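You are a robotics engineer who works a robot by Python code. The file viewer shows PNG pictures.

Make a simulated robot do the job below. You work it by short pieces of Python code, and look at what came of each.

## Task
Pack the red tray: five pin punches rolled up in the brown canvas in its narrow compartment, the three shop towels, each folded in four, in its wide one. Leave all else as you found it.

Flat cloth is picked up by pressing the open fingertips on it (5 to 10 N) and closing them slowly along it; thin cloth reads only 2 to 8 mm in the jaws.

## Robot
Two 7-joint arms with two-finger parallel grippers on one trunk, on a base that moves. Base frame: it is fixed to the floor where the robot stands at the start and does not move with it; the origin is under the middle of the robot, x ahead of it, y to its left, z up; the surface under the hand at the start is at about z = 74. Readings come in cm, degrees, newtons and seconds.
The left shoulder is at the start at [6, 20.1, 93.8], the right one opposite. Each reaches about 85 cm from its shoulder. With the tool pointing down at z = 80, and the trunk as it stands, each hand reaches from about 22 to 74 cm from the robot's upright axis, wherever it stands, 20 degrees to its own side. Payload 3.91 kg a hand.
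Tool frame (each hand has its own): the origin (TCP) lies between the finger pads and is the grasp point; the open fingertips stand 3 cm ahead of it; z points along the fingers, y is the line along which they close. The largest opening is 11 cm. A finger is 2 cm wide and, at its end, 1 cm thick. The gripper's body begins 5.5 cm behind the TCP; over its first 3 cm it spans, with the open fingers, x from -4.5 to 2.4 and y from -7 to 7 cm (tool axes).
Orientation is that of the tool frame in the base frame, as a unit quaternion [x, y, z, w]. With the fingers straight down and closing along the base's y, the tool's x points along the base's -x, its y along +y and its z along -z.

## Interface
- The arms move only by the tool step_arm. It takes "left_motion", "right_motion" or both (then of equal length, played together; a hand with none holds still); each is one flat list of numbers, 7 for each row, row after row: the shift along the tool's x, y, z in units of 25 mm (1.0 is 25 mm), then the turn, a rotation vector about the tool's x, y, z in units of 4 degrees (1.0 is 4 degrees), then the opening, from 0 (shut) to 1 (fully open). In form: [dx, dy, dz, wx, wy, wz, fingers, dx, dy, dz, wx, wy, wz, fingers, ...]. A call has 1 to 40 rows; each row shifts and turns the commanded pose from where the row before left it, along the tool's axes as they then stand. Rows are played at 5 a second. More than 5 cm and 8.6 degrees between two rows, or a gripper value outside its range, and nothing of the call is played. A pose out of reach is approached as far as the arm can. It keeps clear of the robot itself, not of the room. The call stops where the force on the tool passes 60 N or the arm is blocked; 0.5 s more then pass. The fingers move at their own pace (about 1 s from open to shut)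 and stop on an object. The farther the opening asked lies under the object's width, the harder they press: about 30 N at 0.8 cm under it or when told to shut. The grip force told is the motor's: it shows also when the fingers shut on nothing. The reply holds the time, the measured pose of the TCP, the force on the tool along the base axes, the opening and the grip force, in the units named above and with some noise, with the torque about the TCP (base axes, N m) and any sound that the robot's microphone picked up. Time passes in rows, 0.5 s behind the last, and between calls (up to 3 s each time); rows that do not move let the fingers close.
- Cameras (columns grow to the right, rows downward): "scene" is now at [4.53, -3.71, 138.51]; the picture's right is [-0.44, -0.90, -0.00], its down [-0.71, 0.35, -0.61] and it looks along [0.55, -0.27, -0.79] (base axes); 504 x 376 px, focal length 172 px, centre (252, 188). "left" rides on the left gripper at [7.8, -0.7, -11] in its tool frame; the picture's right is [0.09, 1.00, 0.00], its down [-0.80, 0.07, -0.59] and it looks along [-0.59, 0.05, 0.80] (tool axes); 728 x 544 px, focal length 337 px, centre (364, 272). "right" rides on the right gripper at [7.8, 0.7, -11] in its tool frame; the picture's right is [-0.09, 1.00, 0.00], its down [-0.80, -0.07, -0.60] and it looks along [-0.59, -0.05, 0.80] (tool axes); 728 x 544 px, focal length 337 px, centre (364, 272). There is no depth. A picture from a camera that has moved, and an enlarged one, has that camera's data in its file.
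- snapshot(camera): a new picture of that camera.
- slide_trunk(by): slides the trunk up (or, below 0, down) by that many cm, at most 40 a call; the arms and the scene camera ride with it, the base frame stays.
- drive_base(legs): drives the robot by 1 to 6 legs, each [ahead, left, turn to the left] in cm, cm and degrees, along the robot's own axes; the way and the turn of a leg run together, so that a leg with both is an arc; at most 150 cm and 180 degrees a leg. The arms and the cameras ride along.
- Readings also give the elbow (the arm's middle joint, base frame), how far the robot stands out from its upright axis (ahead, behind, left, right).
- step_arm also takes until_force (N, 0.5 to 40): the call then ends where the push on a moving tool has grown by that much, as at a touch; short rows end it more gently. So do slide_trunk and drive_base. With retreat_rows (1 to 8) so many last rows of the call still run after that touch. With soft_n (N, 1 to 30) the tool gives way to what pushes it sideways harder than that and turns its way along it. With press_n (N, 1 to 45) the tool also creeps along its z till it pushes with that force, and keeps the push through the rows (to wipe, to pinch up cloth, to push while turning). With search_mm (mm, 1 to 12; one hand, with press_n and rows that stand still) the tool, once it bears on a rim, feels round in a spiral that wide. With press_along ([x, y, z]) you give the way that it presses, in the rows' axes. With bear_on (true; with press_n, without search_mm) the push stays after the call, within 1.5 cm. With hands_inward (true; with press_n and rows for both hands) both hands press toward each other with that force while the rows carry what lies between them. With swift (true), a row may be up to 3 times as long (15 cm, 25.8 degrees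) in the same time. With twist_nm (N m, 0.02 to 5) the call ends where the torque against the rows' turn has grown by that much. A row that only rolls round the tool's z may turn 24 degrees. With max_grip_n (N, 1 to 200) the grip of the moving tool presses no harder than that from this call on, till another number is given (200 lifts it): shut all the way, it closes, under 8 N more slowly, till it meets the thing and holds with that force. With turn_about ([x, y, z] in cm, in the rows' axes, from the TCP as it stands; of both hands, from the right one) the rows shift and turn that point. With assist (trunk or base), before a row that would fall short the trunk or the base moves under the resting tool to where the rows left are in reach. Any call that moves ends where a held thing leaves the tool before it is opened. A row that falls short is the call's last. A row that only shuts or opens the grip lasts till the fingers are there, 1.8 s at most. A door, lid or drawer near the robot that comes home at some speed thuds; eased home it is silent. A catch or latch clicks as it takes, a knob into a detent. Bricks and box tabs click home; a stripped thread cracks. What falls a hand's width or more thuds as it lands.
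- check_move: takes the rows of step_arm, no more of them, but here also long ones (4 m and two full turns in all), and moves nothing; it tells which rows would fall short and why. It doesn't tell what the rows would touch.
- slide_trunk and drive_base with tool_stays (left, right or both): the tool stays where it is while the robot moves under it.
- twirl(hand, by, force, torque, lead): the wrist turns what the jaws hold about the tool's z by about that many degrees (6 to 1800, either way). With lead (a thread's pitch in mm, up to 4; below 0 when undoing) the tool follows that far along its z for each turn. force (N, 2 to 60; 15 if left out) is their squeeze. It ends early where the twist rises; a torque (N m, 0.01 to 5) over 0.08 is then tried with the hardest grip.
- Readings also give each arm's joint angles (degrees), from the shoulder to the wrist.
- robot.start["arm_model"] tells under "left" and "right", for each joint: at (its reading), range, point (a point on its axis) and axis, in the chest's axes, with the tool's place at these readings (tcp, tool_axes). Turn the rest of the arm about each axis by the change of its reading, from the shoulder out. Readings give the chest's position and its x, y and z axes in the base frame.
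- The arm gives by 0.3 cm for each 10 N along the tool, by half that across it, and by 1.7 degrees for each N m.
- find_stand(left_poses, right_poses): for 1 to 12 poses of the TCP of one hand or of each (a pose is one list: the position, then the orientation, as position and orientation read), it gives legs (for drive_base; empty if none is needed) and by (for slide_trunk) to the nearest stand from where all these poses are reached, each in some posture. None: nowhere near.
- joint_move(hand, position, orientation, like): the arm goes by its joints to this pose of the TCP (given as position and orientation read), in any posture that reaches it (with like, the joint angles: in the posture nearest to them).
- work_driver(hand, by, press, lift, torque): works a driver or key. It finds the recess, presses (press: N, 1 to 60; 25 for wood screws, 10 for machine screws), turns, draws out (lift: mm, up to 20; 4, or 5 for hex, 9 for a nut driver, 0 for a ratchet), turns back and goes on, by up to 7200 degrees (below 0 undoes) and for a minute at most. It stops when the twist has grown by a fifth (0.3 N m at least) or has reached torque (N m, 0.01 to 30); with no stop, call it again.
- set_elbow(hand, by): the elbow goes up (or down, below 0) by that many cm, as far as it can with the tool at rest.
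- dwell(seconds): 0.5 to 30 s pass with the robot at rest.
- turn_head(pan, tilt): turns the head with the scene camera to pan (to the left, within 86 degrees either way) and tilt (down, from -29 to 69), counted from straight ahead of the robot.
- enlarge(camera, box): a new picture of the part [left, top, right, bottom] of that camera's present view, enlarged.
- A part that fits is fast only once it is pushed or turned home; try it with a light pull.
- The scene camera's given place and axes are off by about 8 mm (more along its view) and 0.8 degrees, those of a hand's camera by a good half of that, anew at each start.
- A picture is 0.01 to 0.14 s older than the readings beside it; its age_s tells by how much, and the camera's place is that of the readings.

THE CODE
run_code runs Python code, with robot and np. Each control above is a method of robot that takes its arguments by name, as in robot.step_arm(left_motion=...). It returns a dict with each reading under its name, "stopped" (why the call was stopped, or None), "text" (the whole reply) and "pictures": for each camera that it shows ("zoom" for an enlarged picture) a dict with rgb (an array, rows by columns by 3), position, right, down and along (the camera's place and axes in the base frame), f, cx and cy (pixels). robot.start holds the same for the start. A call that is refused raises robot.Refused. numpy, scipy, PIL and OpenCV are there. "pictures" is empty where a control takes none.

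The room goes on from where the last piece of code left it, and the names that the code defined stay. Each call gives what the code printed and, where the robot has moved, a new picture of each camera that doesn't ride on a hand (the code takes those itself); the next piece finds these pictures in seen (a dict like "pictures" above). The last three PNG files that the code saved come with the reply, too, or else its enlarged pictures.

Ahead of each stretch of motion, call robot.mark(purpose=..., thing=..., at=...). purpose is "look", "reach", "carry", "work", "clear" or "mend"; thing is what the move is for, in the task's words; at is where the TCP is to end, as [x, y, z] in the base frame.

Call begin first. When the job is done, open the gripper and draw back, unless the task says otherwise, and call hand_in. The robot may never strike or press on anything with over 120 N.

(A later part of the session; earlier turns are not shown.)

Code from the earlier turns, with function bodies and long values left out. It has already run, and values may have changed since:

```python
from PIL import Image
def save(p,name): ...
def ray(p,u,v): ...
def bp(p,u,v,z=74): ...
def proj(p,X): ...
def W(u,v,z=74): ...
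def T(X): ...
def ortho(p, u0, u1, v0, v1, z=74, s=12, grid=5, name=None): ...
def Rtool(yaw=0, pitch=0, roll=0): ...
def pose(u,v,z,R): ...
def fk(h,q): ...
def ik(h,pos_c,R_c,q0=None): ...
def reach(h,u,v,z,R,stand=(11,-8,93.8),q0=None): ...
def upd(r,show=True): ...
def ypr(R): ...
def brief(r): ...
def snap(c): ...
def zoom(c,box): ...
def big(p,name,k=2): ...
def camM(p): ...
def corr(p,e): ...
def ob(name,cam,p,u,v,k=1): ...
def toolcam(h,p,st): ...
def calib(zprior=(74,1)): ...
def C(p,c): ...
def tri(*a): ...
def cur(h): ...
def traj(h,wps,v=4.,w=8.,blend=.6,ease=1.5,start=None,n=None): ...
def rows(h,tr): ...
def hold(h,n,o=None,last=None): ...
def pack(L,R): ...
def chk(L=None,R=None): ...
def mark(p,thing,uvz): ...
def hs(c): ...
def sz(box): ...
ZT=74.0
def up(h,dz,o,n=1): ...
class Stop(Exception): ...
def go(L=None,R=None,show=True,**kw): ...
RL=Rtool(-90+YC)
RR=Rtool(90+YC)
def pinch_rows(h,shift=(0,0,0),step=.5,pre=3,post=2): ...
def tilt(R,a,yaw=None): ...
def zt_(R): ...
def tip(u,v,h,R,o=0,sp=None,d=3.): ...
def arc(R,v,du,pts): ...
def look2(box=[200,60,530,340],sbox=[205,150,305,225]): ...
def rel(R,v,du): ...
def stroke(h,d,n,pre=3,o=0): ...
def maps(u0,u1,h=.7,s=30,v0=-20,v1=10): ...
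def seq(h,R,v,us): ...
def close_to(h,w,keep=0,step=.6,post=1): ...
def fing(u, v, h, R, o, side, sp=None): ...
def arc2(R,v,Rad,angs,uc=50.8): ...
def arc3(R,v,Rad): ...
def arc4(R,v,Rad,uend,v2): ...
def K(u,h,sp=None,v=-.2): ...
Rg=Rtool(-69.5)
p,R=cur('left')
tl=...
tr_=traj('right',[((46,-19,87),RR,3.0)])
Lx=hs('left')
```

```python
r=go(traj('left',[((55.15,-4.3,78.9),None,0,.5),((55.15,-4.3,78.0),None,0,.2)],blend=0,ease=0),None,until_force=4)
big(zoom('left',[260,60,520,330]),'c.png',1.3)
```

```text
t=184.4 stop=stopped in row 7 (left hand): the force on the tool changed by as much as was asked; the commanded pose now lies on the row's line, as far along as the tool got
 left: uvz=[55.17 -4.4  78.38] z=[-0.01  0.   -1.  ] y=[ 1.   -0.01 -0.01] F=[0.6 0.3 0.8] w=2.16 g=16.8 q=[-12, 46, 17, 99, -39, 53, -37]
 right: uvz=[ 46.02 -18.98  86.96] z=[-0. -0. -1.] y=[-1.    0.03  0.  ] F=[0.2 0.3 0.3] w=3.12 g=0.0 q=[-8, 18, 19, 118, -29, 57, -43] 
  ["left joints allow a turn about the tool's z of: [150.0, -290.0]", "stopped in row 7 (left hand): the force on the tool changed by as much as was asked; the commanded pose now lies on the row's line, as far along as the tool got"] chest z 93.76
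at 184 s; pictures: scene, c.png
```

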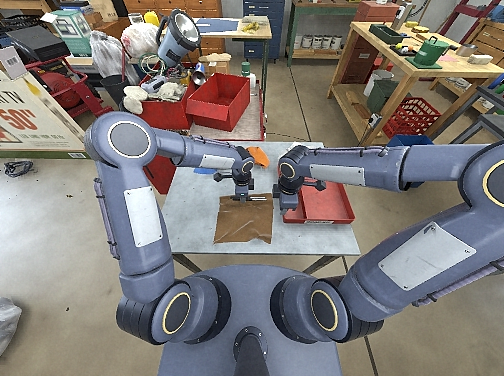

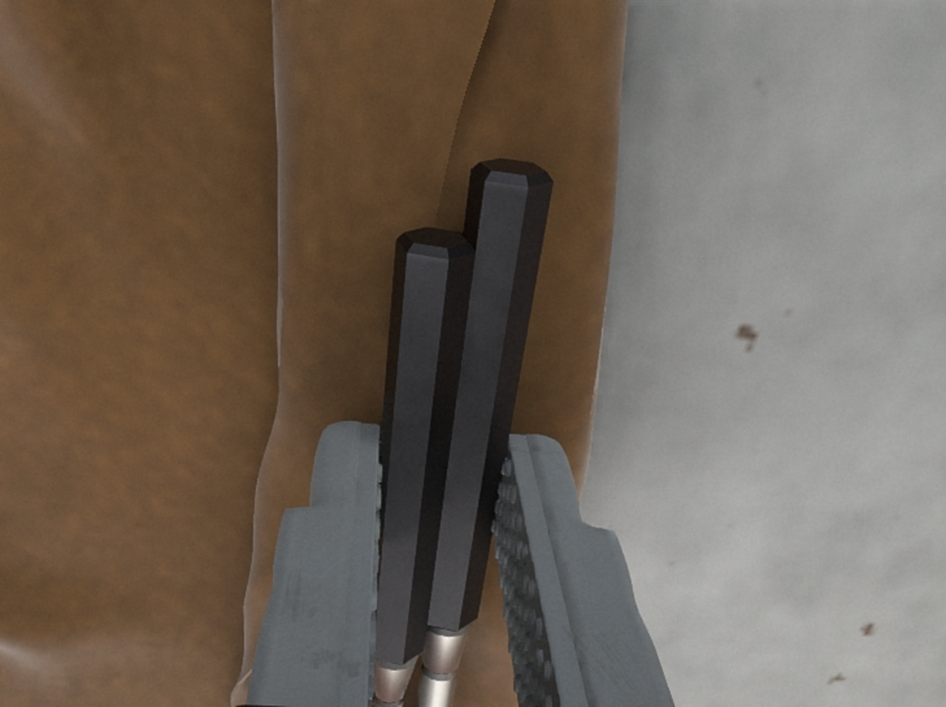

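```python
mark('clear','pin punches',(55.2,-4.4,82))
p,R=cur('left')
go([(p+[0,0,.05],R,2.8)]*4,None,show=False)
mark('reach','brown canvas',(38.6,1.5,77.2))
tl=traj('left',[(p+[0,0,2.5],None,2.9,1.2),((41,1.5,82),RL,2.8),((38.6,1.5,79.3),RL,2.8,1.5)])
tr_=hold('right',3)+traj('right',[((39,-13,83),RR,2.8),((38.8,-12.5,79.3),RR,2.8,1.5)])
go(tl,tr_)
Lx=hs('left');Rx=hs('right')
a=ortho(Lx,32,46,-6,9,z=ZT+.1,s=36,grid=1);b=ortho(Rx,32,46,-19,-4,z=ZT+.1,s=36,grid=1)
Image.fromarray(np.hstack([a,b])).save('a.png');big(sz([210,175,285,231]),'z.png',1.5)
Image.fromarray(np.hstack([Lx['rgb'],Rx['rgb']])).save('b.png')
```

```text
t=188.3 stop=None
 left: uvz=[38.63  1.53 79.37] z=[ 0.  0. -1.] y=[ 1.   -0.03  0.  ] F=[0.3 0.1 0.8] w=2.76 g=0.0 q=[-13, 24, 18, 135, -40, 40, -26]
 right: uvz=[ 38.76 -12.48  79.25] z=[-0. -0. -1.] y=[-1.    0.03  0.  ] F=[0.3 0.2 0.2] w=2.8 g=0.0 q=[-22, 30, 17, 130, -39, 41, -16] 
  ["left joints allow a turn about the tool's z of: [170.0, -300.0]", "right joints allow a turn about the tool's z of: [260.0, -180.0]"] chest z 93.77
at 188 s; pictures: scene, a.png, z.png, b.png
```

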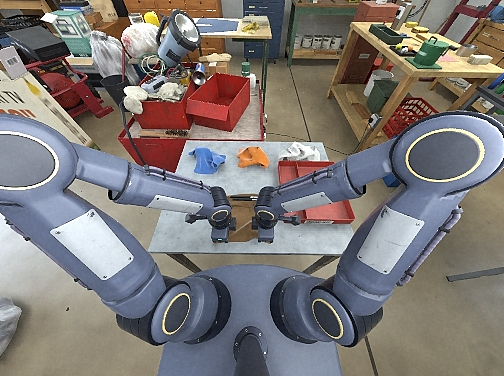

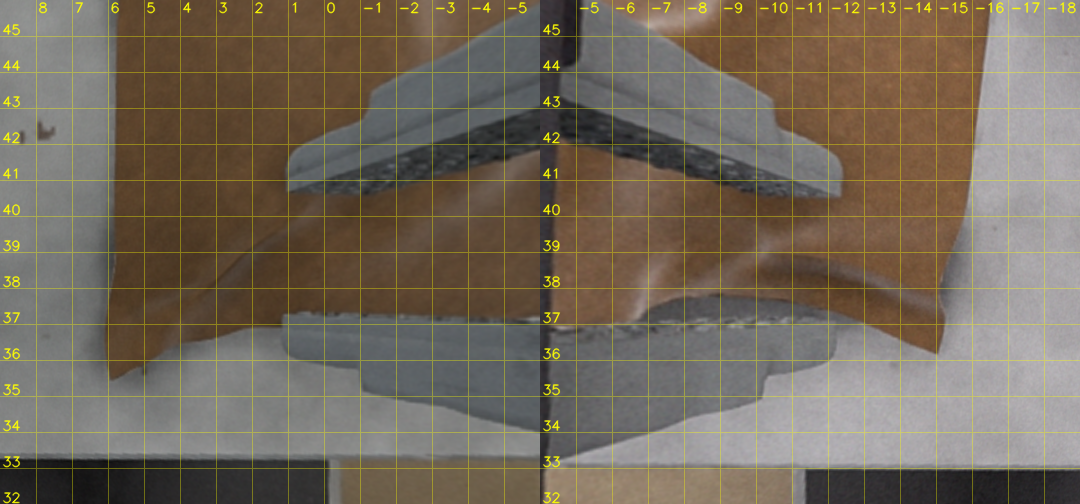

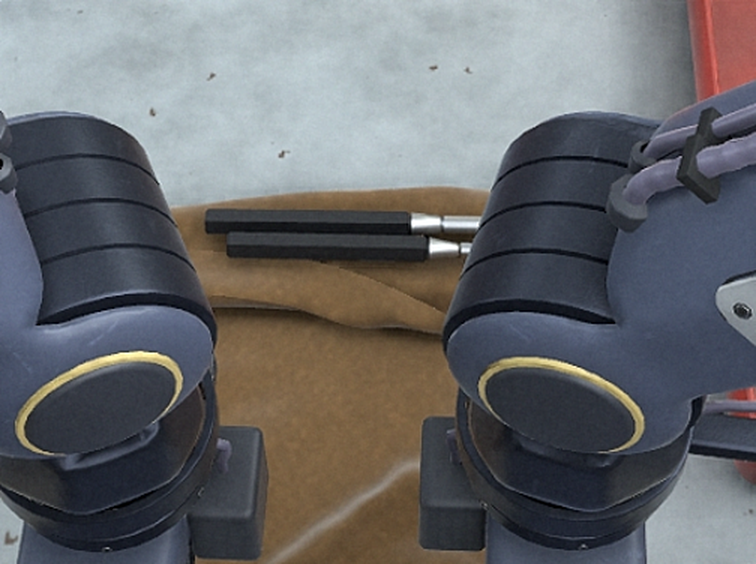

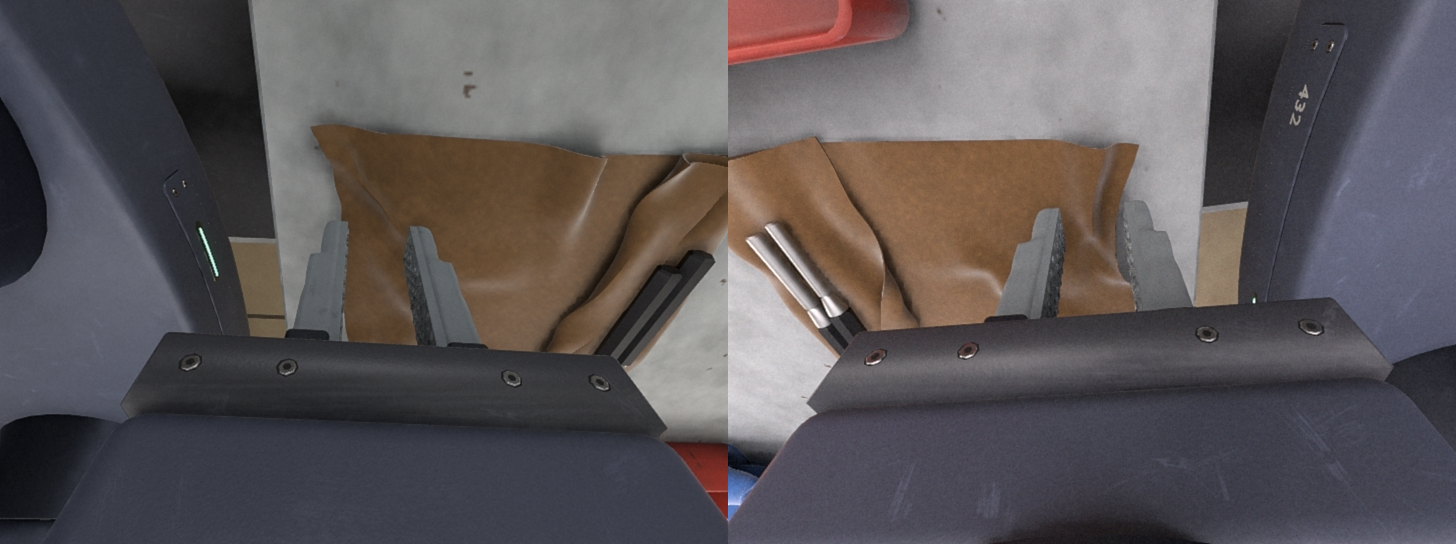

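```python
go(traj('left',[((38.65,1.5,77.25),RL,2.8,1)],ease=1),traj('right',[((38.8,-12.5,77.25),RR,2.8,1)],ease=1),show=False)
mark('work','brown canvas',(39.2,1.5,77.1))
r=go(pinch_rows('left',(.6,0,0),step=.7,pre=2),pinch_rows('right',(.6,0,0),step=.7,pre=2),press_n=6,max_grip_n=200)
look2([260,100,480,300],[210,175,285,231])
```

```text
t=191.6 stop=None
 left: uvz=[39.22  1.49 77.12] z=[-0.01 -0.   -1.  ] y=[ 1.   -0.03 -0.01] F=[-0.2  0.2  3.5] w=0.2 g=15.9 q=[-14, 29, 15, 134, -45, 36, -22]
 right: uvz=[ 39.47 -12.5   77.12] z=[ 0.  0. -1.] y=[-1.    0.03 -0.  ] F=[-0.1  0.2  5.9] w=0.2 g=30.0 q=[-23, 34, 14, 130, -43, 37, -14] 
  ["left joints allow a turn about the tool's z of: [170.0, -300.0]", "right joints allow a turn about the tool's z of: [280.0, -180.0]"] chest z 93.76
at 192 s; pictures: scene, b.png, z.png
```

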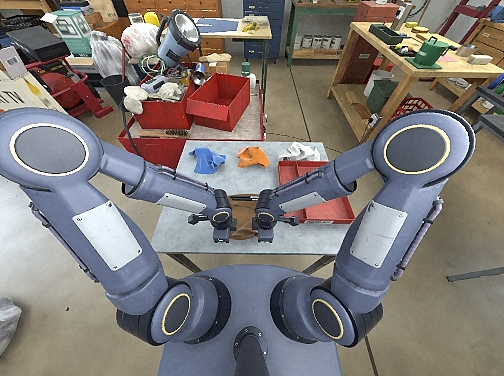

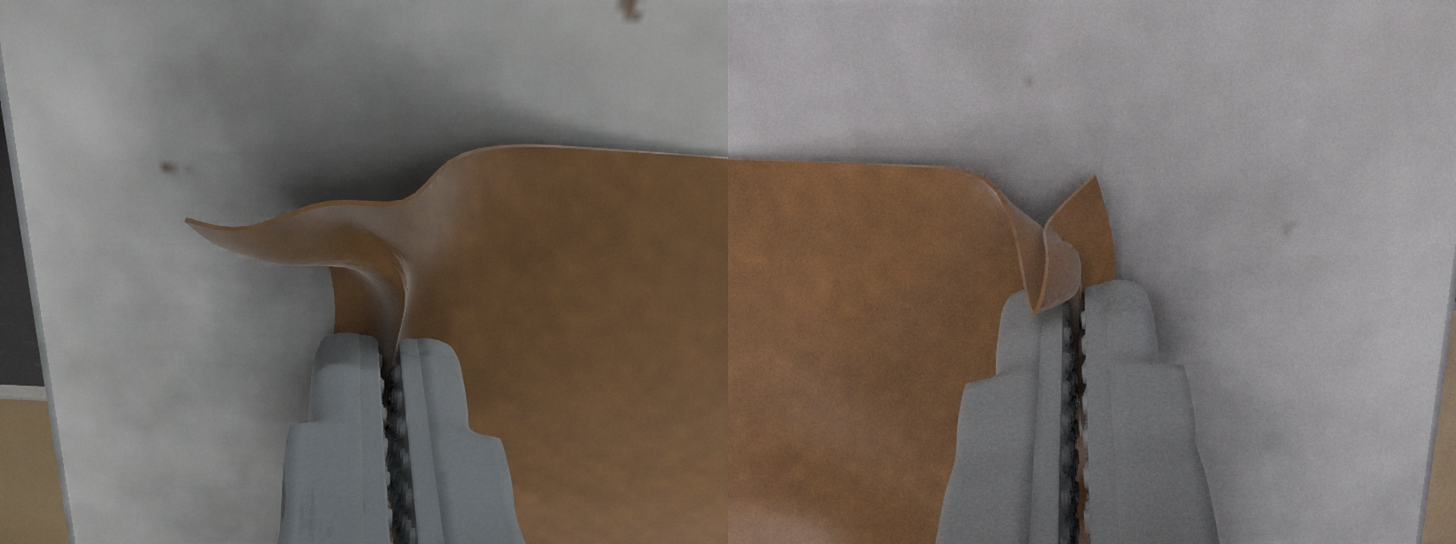

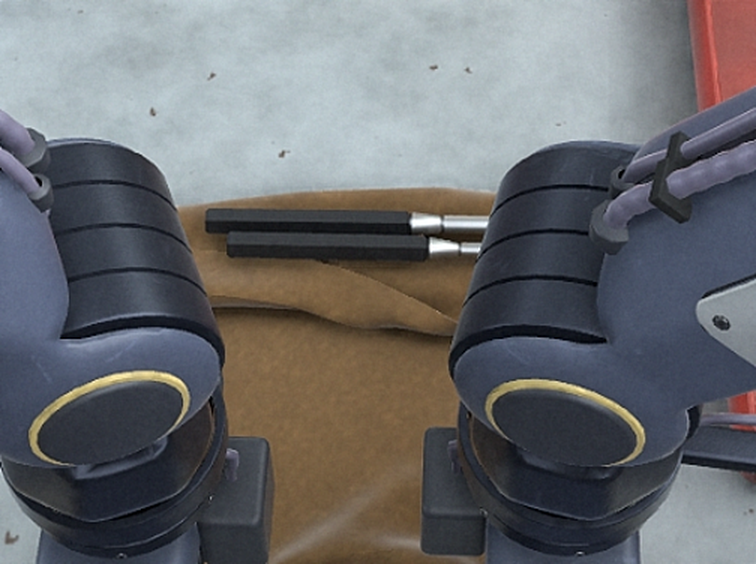

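```python
def arc5(R,v,Rad,uend):
    o=[tip(53.2-Rad*k*np.cos(np.radians(a)),v,.5+Rad*k*np.sin(np.radians(a)),R) for a,k in[(6,1.02),(25,.98),(50,.97),(75,.98),(95,.98)]]
    r2=uend-55.6
    o+=[tip(55.6+r2*np.cos(np.radians(a)),v-.3*(1-a/90),2.3+r2*np.sin(np.radians(a)),tilt(R,t)) for a,t in[(70,-6),(45,-13),(20,-20),(3,-24)]]
    return o+[tip(uend,v-.35,.9,tilt(R,-25),0,1)]
tl=traj('left',arc5(RL,1.4,13.5,65.2),v=2.4,n=22);tr_=traj('right',arc5(RR,-12.8,12.9,64.6),v=2.4,n=22)
mark('work','brown canvas',tl[-1][0]);chk(tl,tr_);go(tl,tr_)
look2([160,20,560,340],[205,160,295,228])
```

```text
22 rows: every row is in reach
t=196.5 stop=None
 left: uvz=[66.44  0.86 77.64] z=[-0.42  0.02 -0.91] y=[ 0.91 -0.03 -0.42] F=[0.2 0.4 0.1] w=0.2 g=15.8 q=[-6, 69, 16, 49, -27, 94, -67]
 right: uvz=[ 65.88 -13.23  77.6 ] z=[-0.42  0.01 -0.91] y=[-0.9   0.03  0.42] F=[0.2 0.8 3.1] w=0.2 g=30.5 q=[-8, 70, 16, 48, -24, 94, -61] 
  ["left joints allow a turn about the tool's z of: [110.0, -260.0]", "right joints allow a turn about the tool's z of: [260.0, -120.0]"] chest z 93.77
at 197 s; pictures: scene, b.png, z.png
```

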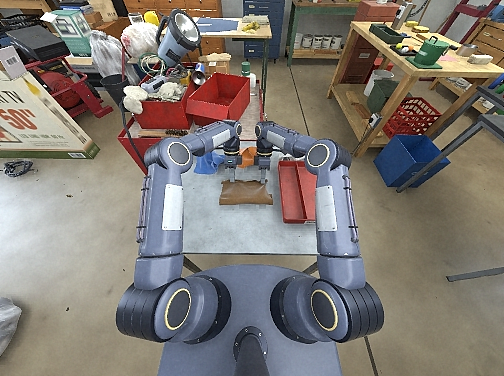

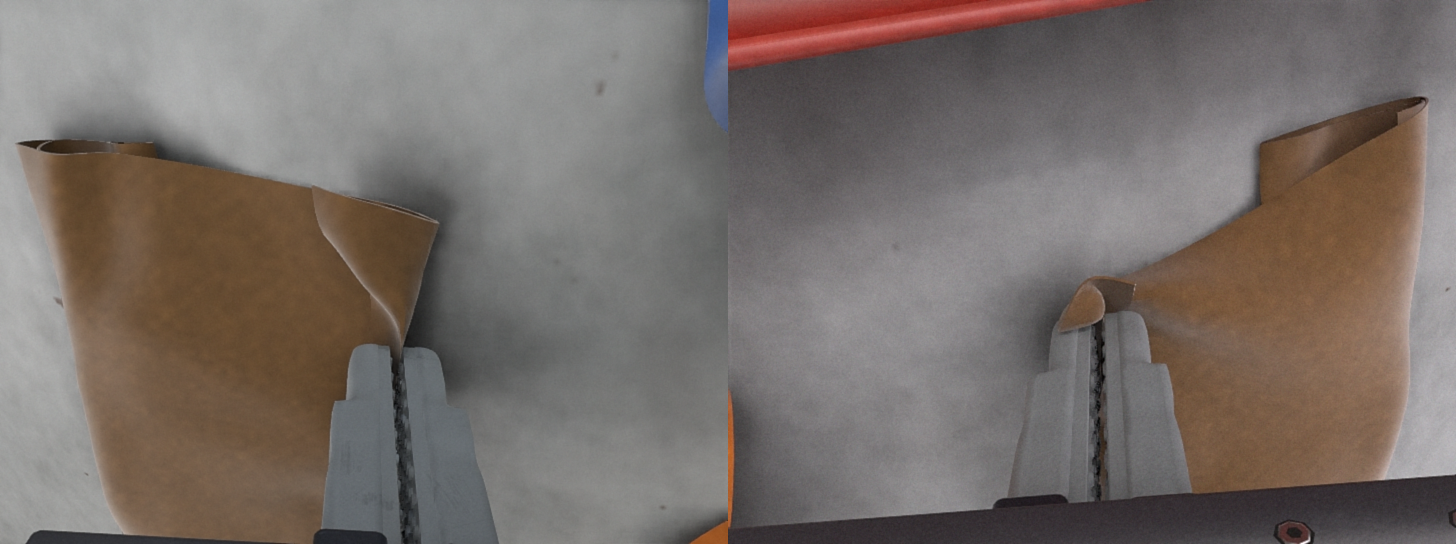

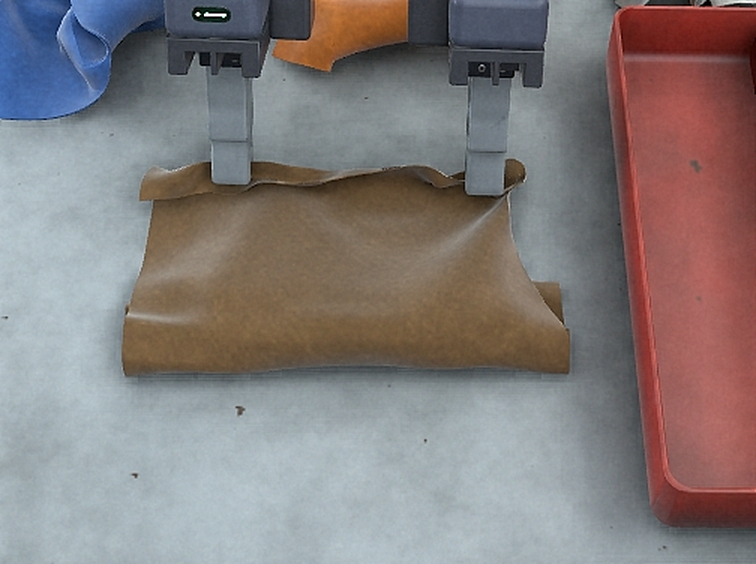

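```python
mark('clear','brown canvas',(67,-13,82))
pl,Rl=cur('left');pr,Rr=cur('right')
go([(pl+[0,0,.4],Rl,2.4)]*3,[(pr+[0,0,.5],Rr,2.4)]*3,show=False)
mark('reach','canvas roll',(55.3,-4.5,77.15))
tl=traj('left',[(pl+[1.5,0,4],None,2.6,2.5),((58,14,86),Rtool(-90),3)])
tr_=traj('right',[(pr+[1.5,0,4],None,2.6,2.5),((57,-6,84),RR,7),((55.3,-4.5,81.5),RR,7,1.5)])
go(tl,tr_)
Rx=hs('right');Lx=hs('left');big(sz([205,160,295,228]),'z.png',1.5)
ortho(Rx,46,70,-20,4,z=ZT+.8,s=28,grid=2,name='a.png');big(zoom('left',[240,150,520,340]),'c.png',1.3)
```

```text
t=199.4 stop=None
 left: uvz=[57.99 13.99 85.94] z=[-0. -0. -1.] y=[ 1.  0. -0.] F=[0.6 0.7 0.5] w=3.0 g=0.0 q=[8, 28, 16, 97, -31, 62, -67]
 right: uvz=[55.28 -4.5  81.58] z=[-0.  0. -1.] y=[-1.    0.03  0.01] F=[ 0.6  0.2 -0.3] w=7.04 g=0.1 q=[-23, 48, 15, 91, -32, 59, -33] 
  ["left joints allow a turn about the tool's z of: [120.0, -310.0]", "right joints allow a turn about the tool's z of: [270.0, -160.0]"] chest z 93.76
at 199 s; pictures: scene, z.png, a.png, c.png
```

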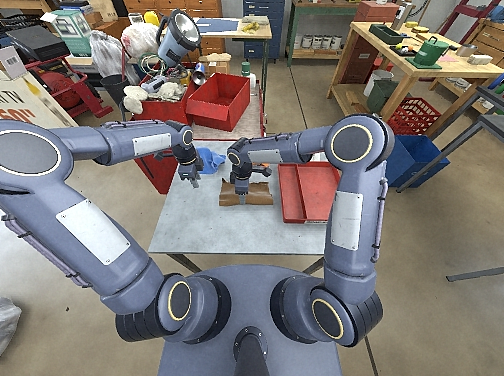

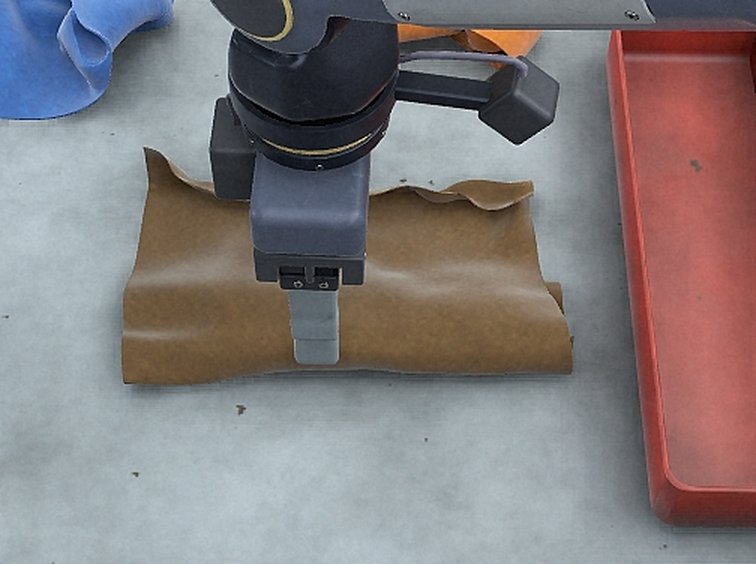

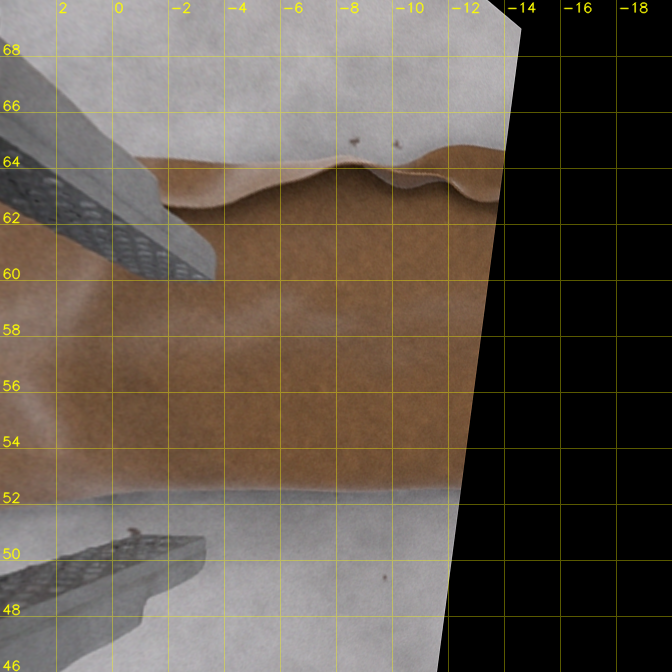

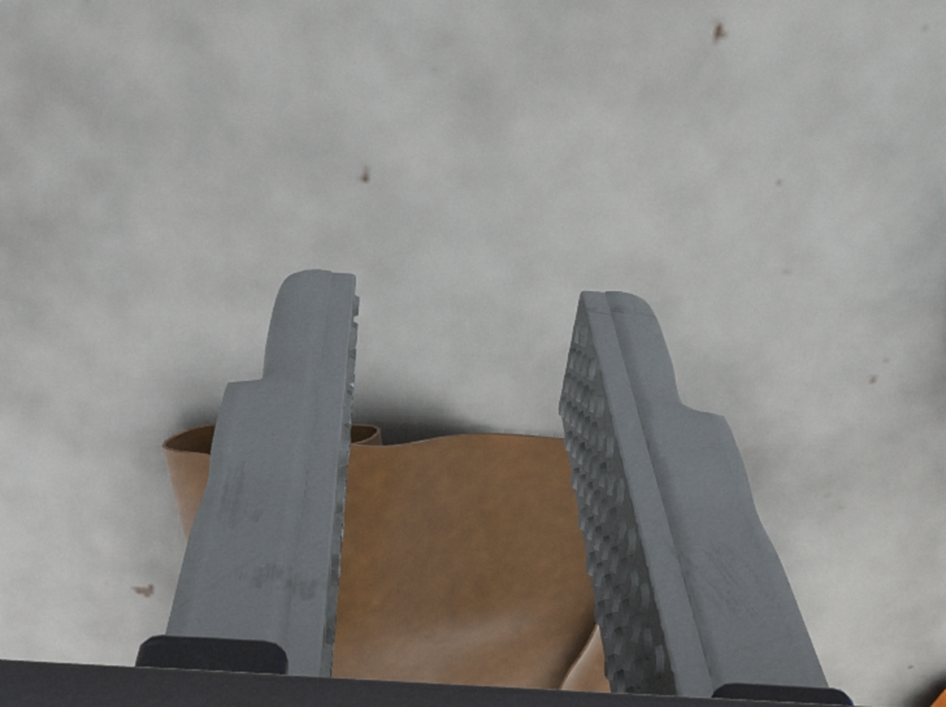

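```python
go(None,traj('right',[((55.4,-4.5,77.25),RR,7,1.2)]),show=False)
mark('work','canvas roll',(55.3,-4.5,77.2))
p,R=cur('right')
tr_=[(np.array([55.4-.05*i,-4.5,77.22]),RR,w) for i,w in enumerate([6.2,5.4,4.6,3.8,3.0,2.4,2.4])]
go(None,tr_,max_grip_n=22)
big(sz([205,160,295,228]),'z.png',1.5);big(zoom('right',[220,60,540,340]),'c.png',1.3)
```

```text
t=203.2 stop=None
 left: uvz=[57.95 14.02 85.97] z=[-0.01 -0.   -1.  ] y=[ 1.    0.   -0.01] F=[0.6 0.5 0.6] w=3.0 g=0.1 q=[8, 28, 16, 97, -31, 62, -67]
 right: uvz=[55.11 -4.54 77.38] z=[-0.  0. -1.] y=[-1.    0.03  0.  ] F=[1.5 0.1 3.1] w=2.52 g=5.7 q=[-21, 52, 14, 93, -36, 53, -30] 
  ["right joints allow a turn about the tool's z of: [270.0, -160.0]"] chest z 93.74
at 203 s; pictures: scene, z.png, c.png
```

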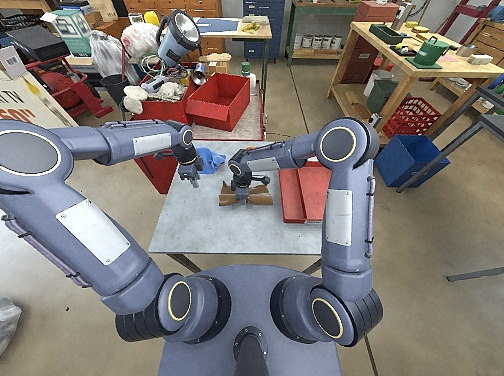

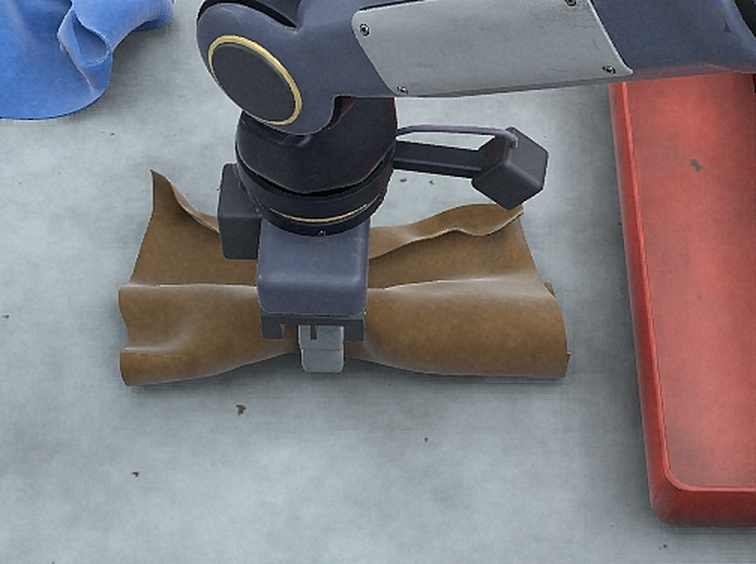

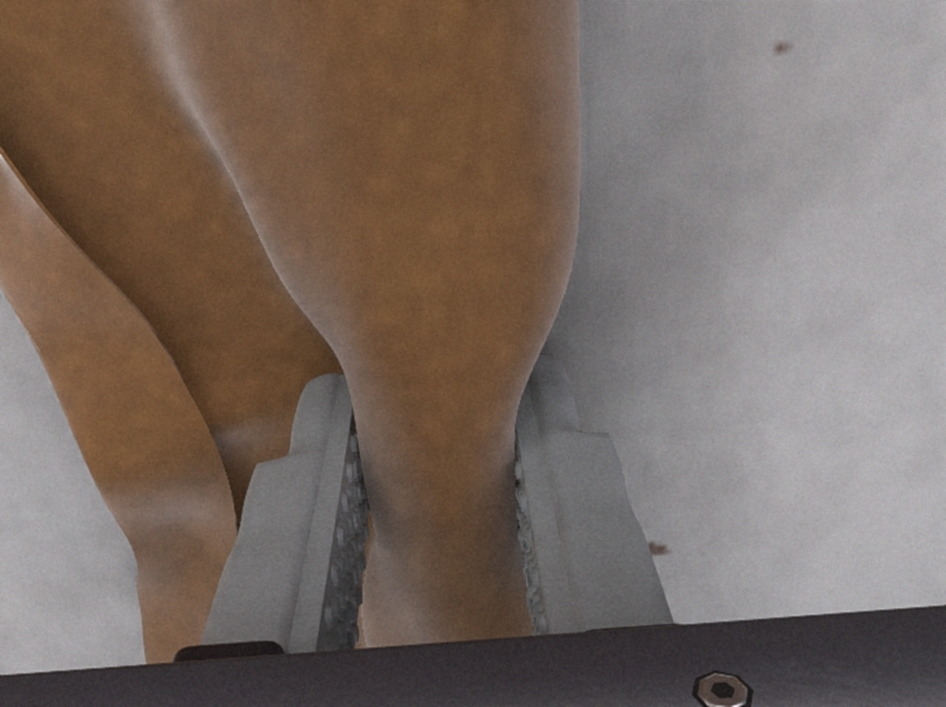

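```python
def G(R,a,v,back=0,o=1.9,sp=None,u=51,h=5.):
    R2=tilt(R,a);p=np.array([u,v,ZT+h])-(1.6+back)*zt_(R2)
    return (p,R2,o) if sp is None else (p,R2,o,sp)
pl,Rl=cur('left')
A_r=[G(RR,10,-4.5,u=54.5,h=4),G(RR,50,-4.5),G(RR,50,-4.5),G(RR,50,-4.5),G(RR,50,-4.5,5,5),G(RR,50,-13,5,5),G(RR,0,-13,5,5),G(RR,-42,-13,6,6),G(RR,-42,-4.3,6,6),G(RR,-42,-4.3,0,6),G(RR,-42,-4.3),G(RR,-42,-4.3)]
A_l=[G(RL,-20,9,6,6),G(RL,-42,6,6,6),G(RL,-42,-1.7,6,6),G(RL,-42,-1.7,0,6),G(RL,-42,-1.7),G(RL,-42,-1.7),G(RL,0,-1.7),G(RL,50,-1.7),G(RL,50,-1.7),G(RL,50,-1.7),G(RL,50,-1.7,5,5),G(RL,50,8,5,5)]
chk(A_l,A_r)
```

```text
12 rows: left hand would fall short: row 12 (row 12: joint 4 at its end (1 is at the shoulder); short by 3.7 cm and 0.0 degrees; the last pose is in reach with the trunk moved by -5.0 cm; with assist the robot looks for a place from which the rows are in reach)
at 203 s; pictures: scene
```

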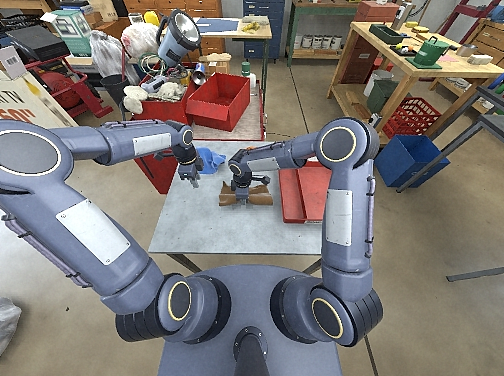

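```python
UC=52
def G(R,a,v,back=0,o=1.8,sp=None,u=None,h=5.):
    R2=tilt(R,a);p=np.array([UC if u is None else u,v,ZT+h])-(1.6+back)*zt_(R2)
    return (p,R2,o) if sp is None else (p,R2,o,sp)
go(None,hold('right',2,1.8),max_grip_n=22)
mark('work','canvas roll',G(RR,50,-4.5)[0])
tr_=traj('right',[G(RR,3,-4.5,u=55,h=3,sp=.6),G(RR,25,-4.5,u=53.5,h=4.5),G(RR,50,-4.5)],w=6)
tl=traj('left',[G(RL,-25,10,6.5,6.5),G(RL,-42,7,6,6.5)])
go(tl,tr_)
look2([200,60,540,340],[205,165,295,233])
```

```text
t=204.4 stop=None
 left: uvz=[57.96 14.02 85.96] z=[-0.01 -0.   -1.  ] y=[ 1.    0.   -0.01] F=[0.6 0.6 0.7] w=3.0 g=0.1 q=[8, 28, 16, 97, -31, 62, -67]
 right: uvz=[55.11 -4.55 77.4 ] z=[-0.    0.01 -1.  ] y=[-1.    0.03  0.  ] F=[ 0.4 -0.2  4.8] w=2.4 g=17.6 q=[-21, 52, 14, 93, -36, 53, -31] 
  ["right joints allow a turn about the tool's z of: [270.0, -160.0]"] chest z 93.74
t=207.4 stop=None
 left: uvz=[57.09  6.82 84.72] z=[-0.67  0.02 -0.75] y=[ 0.75 -0.03 -0.67] F=[0.3 0.  0.6] w=6.52 g=0.0 q=[1, 56, 18, 66, -20, 107, -66]
 right: uvz=[50.78 -4.42 79.8 ] z=[ 0.77 -0.03 -0.64] y=[-0.64  0.02 -0.77] F=[-0.   0.3 -4.6] w=2.36 g=16.9 q=[-66, 51, -17, 125, -106, 40, 63] 
  ["left joints allow a turn about the tool's z of: [120.0, -280.0]", "right joints allow a turn about the tool's z of: [110.0, -160.0]"] chest z 93.8
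at 207 s; pictures: scene, b.png, z.png
```

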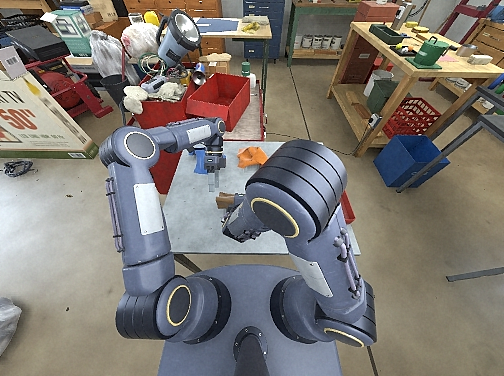

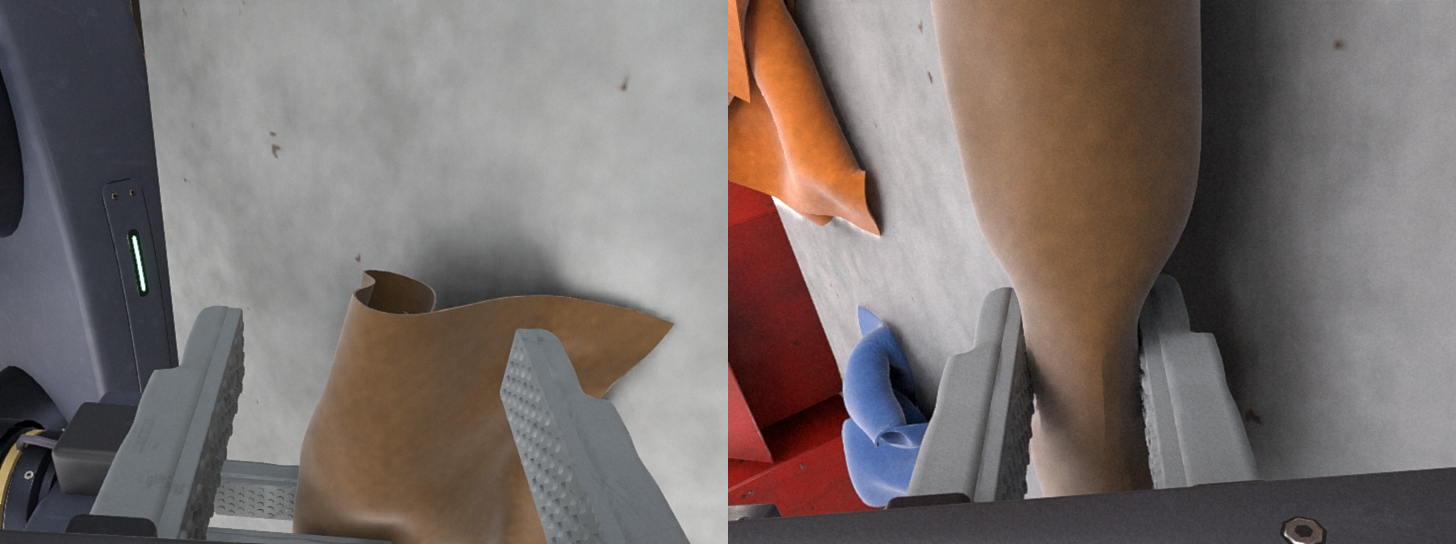

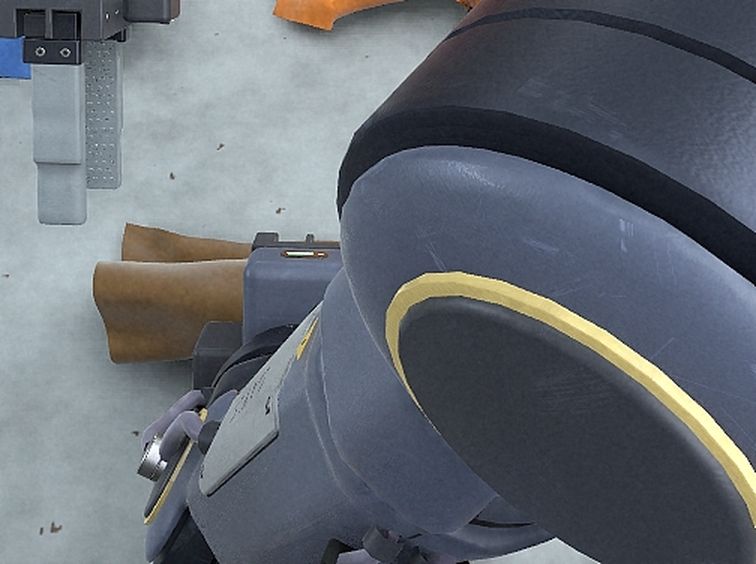

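```python
mark('reach','canvas roll',G(RL,-42,-1.7)[0])
tl=traj('left',[G(RL,-42,-1.7,5.5,6.5,2.5),G(RL,-42,-1.7,0,6.5,1.2)],blend=.4)
chk(tl);go(tl,None,until_force=8)
look2([200,60,540,340],[205,165,295,233])
```

```text
10 rows: every row is in reach
t=213.4 stop=None
 left: uvz=[53.04 -1.77 80.1 ] z=[-0.67  0.03 -0.74] y=[ 0.74 -0.02 -0.67] F=[0.9 0.5 0.6] w=6.52 g=0.1 q=[-6, 60, 18, 74, -17, 95, -56]
 right: uvz=[50.79 -4.39 79.84] z=[ 0.77 -0.02 -0.64] y=[-0.64  0.02 -0.77] F=[ 0.2  0.7 -4.2] w=2.36 g=16.9 q=[-66, 51, -17, 125, -105, 40, 63] 
  ["left joints allow a turn about the tool's z of: [140.0, -260.0]"] chest z 93.8
at 214 s; pictures: scene, b.png, z.png
```

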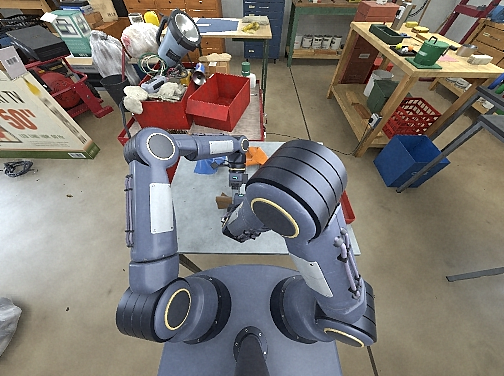

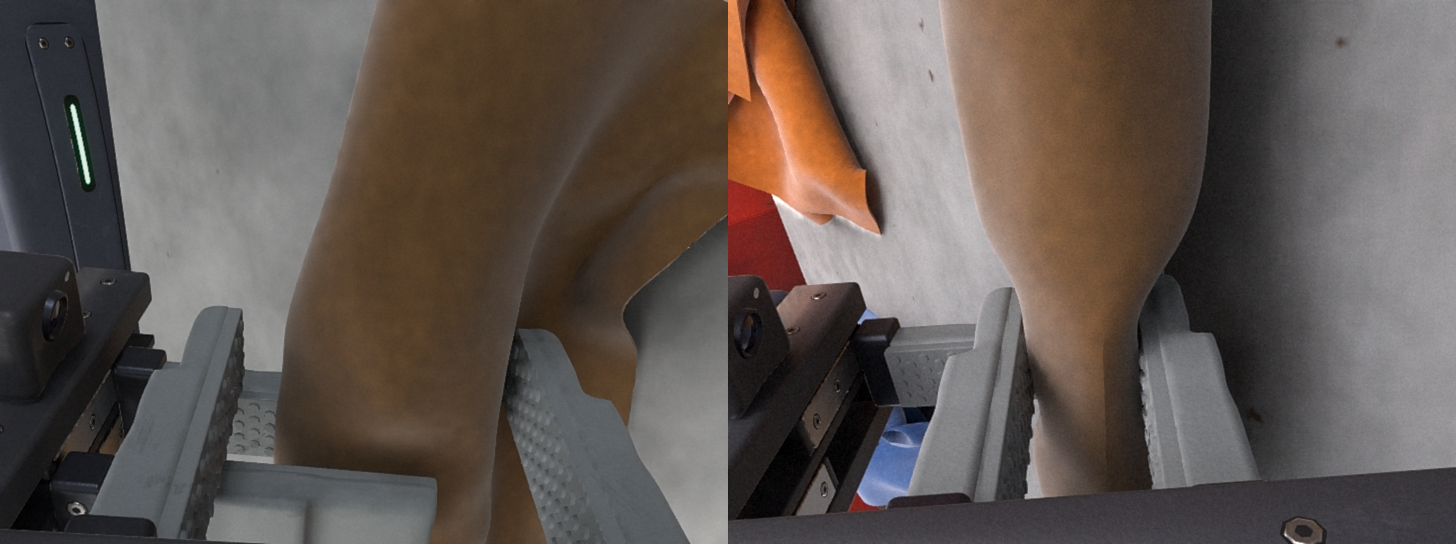

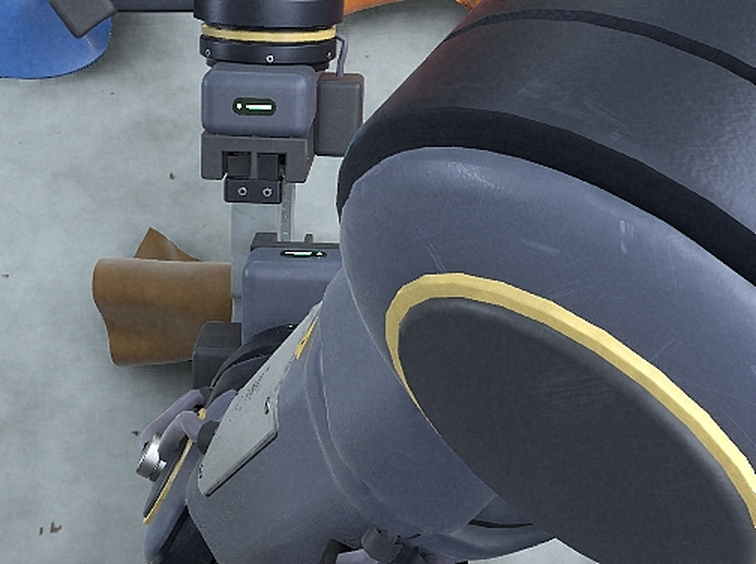

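```python
p,R=cur('left');yv=T(R.apply([0,1,0]));zv=zt_(R)
p2=p+yv*.3+zv*.4
mark('work','canvas roll',p2)
go([(p2,R,w) for w in(5.6,4.7,3.8,3.0,2.3,2.3)],None,max_grip_n=16)
look2([200,60,540,340],[205,165,295,233])
```

```text
t=215.9 stop=None
 left: uvz=[53.04 -1.73 79.6 ] z=[-0.67  0.02 -0.74] y=[ 0.74 -0.01 -0.67] F=[1.1 2.4 1. ] w=3.84 g=14.6 q=[-6, 60, 18, 74, -17, 95, -56]
 right: uvz=[50.8  -4.44 79.87] z=[ 0.77 -0.03 -0.64] y=[-0.64  0.02 -0.77] F=[-0.3 -2.  -3.2] w=2.4 g=17.3 q=[-66, 51, -17, 125, -105, 40, 63] 
  ["left joints allow a turn about the tool's z of: [140.0, -260.0]"] chest z 93.8
at 216 s; pictures: scene, b.png, z.png
```

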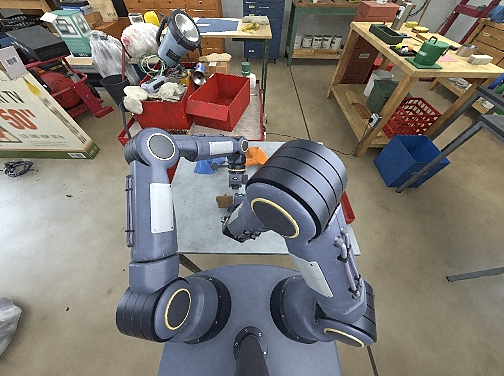

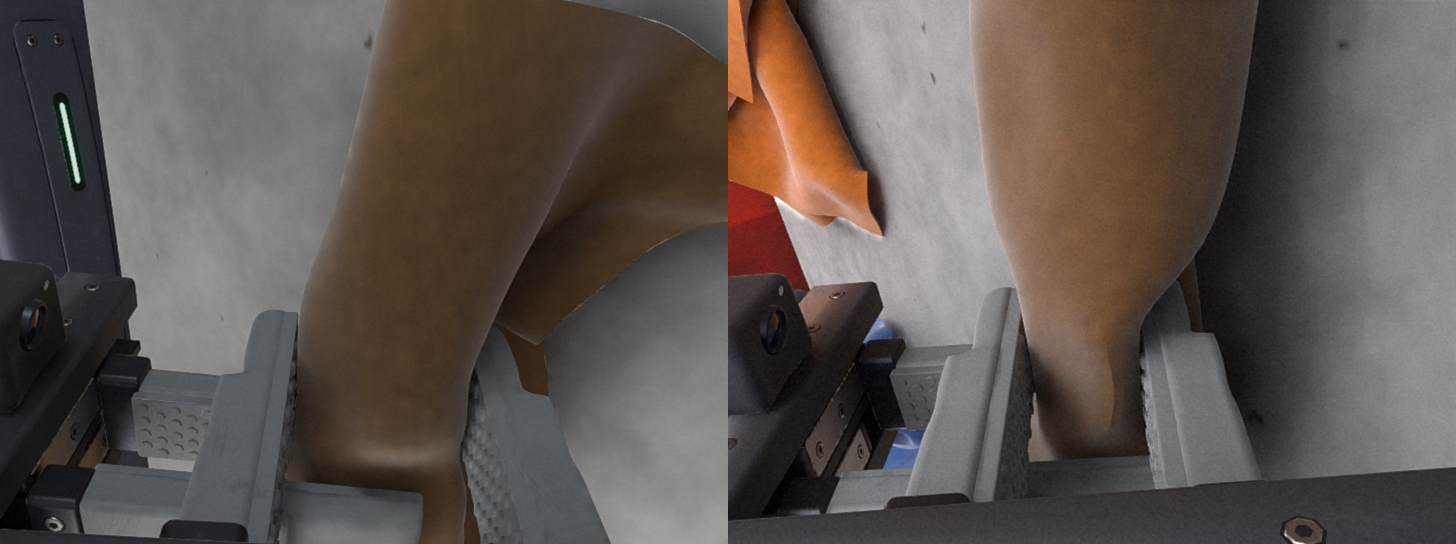

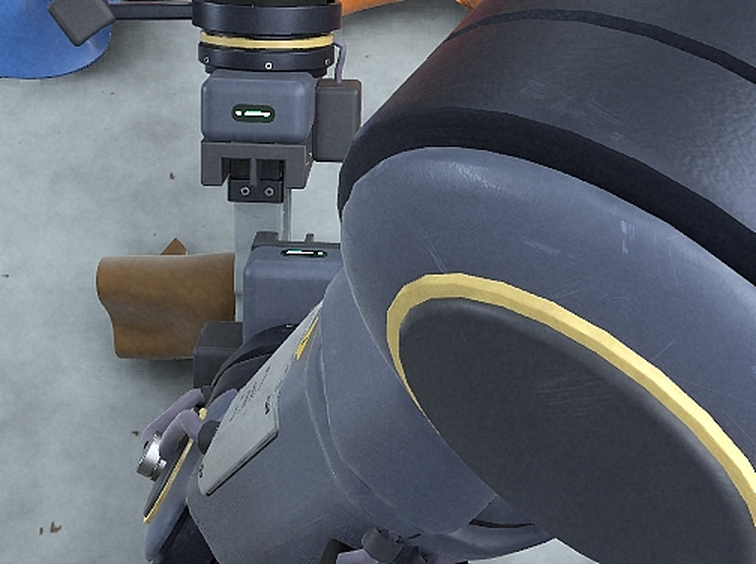

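```python
p,R=cur('right');pl,Rl=cur('left')
go([(pl,Rl,1.9)]*6,[(p+[0,0,.01*i],R,w) for i,w in enumerate((2.7,3.2,3.8,4.5,5.2,5.2))],max_grip_n=20)
look2([200,60,540,340],[205,165,295,233])
```

```text
t=218.1 stop=None
 left: uvz=[53.08 -1.72 79.53] z=[-0.67  0.02 -0.74] y=[ 0.74 -0.01 -0.67] F=[ 1.5 -0.5  0.8] w=2.4 g=17.1 q=[-5, 61, 18, 74, -17, 95, -56]
 right: uvz=[50.77 -4.45 79.88] z=[ 0.77 -0.03 -0.64] y=[-0.64  0.02 -0.77] F=[-1.1  0.6 -1.7] w=5.2 g=1.1 q=[-66, 51, -17, 125, -105, 39, 63] 
  ["left joints allow a turn about the tool's z of: [140.0, -260.0]", "right joints allow a turn about the tool's z of: [110.0, -170.0]"] chest z 93.8
at 218 s; pictures: scene, b.png, z.png
```

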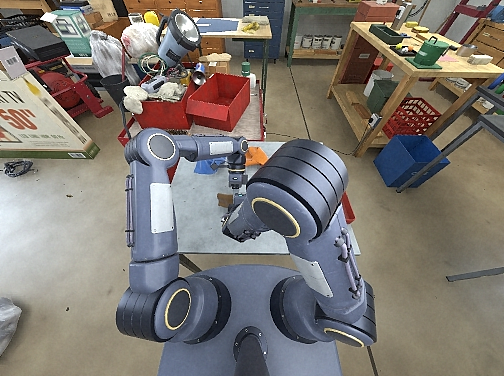

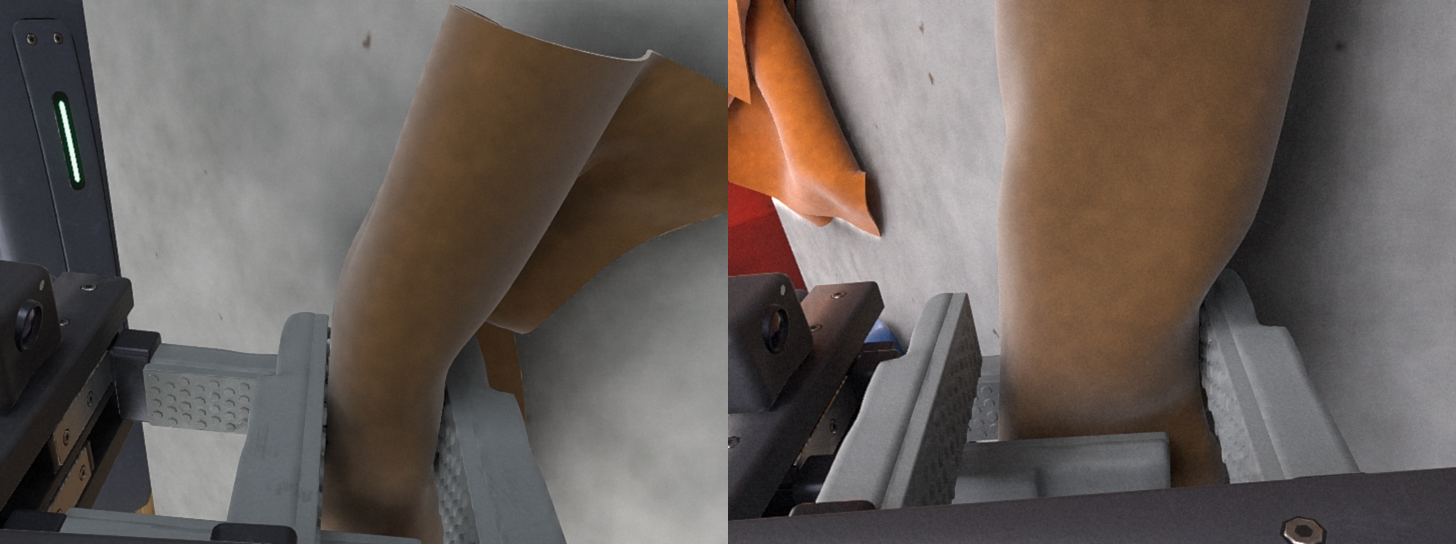

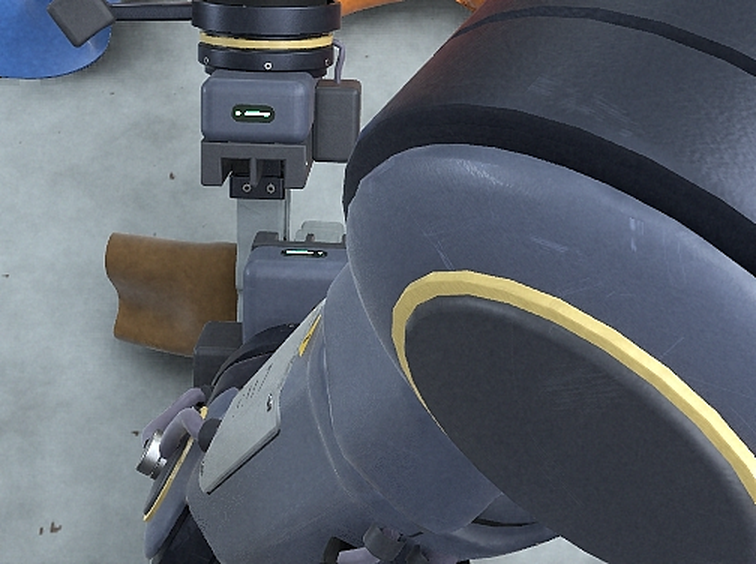

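```python
r=upd(robot.dwell(seconds=.5))
print(r['left_mean force'],r['right_mean force'],r['left_ft_torque'],r['right_ft_torque'])
Lx=hs('left');Rx=hs('right');big(Lx,'a.png',1.3);big(Rx,'b.png',1.3)
```

```text
t=218.6 stop=None
 left: uvz=[53.09 -1.71 79.53] z=[-0.67  0.02 -0.74] y=[ 0.74 -0.01 -0.67] F=[ 1.8 -0.6  0.8] w=2.4 g=17.6 q=[-5, 61, 18, 74, -17, 95, -56]
 right: uvz=[50.77 -4.45 79.88] z=[ 0.77 -0.03 -0.64] y=[-0.64  0.02 -0.77] F=[-1.2  0.5 -1.6] w=5.2 g=1.0 q=[-66, 51, -17, 125, -105, 39, 63] 
  [] chest z 93.8
[1.34, -1.08, 0.74] [-0.81, 0.93, -1.75] [0.07, -0.06, 0.07] [0.02, -0.04, -0.01]
at 219 s; pictures: scene, a.png, b.png
```

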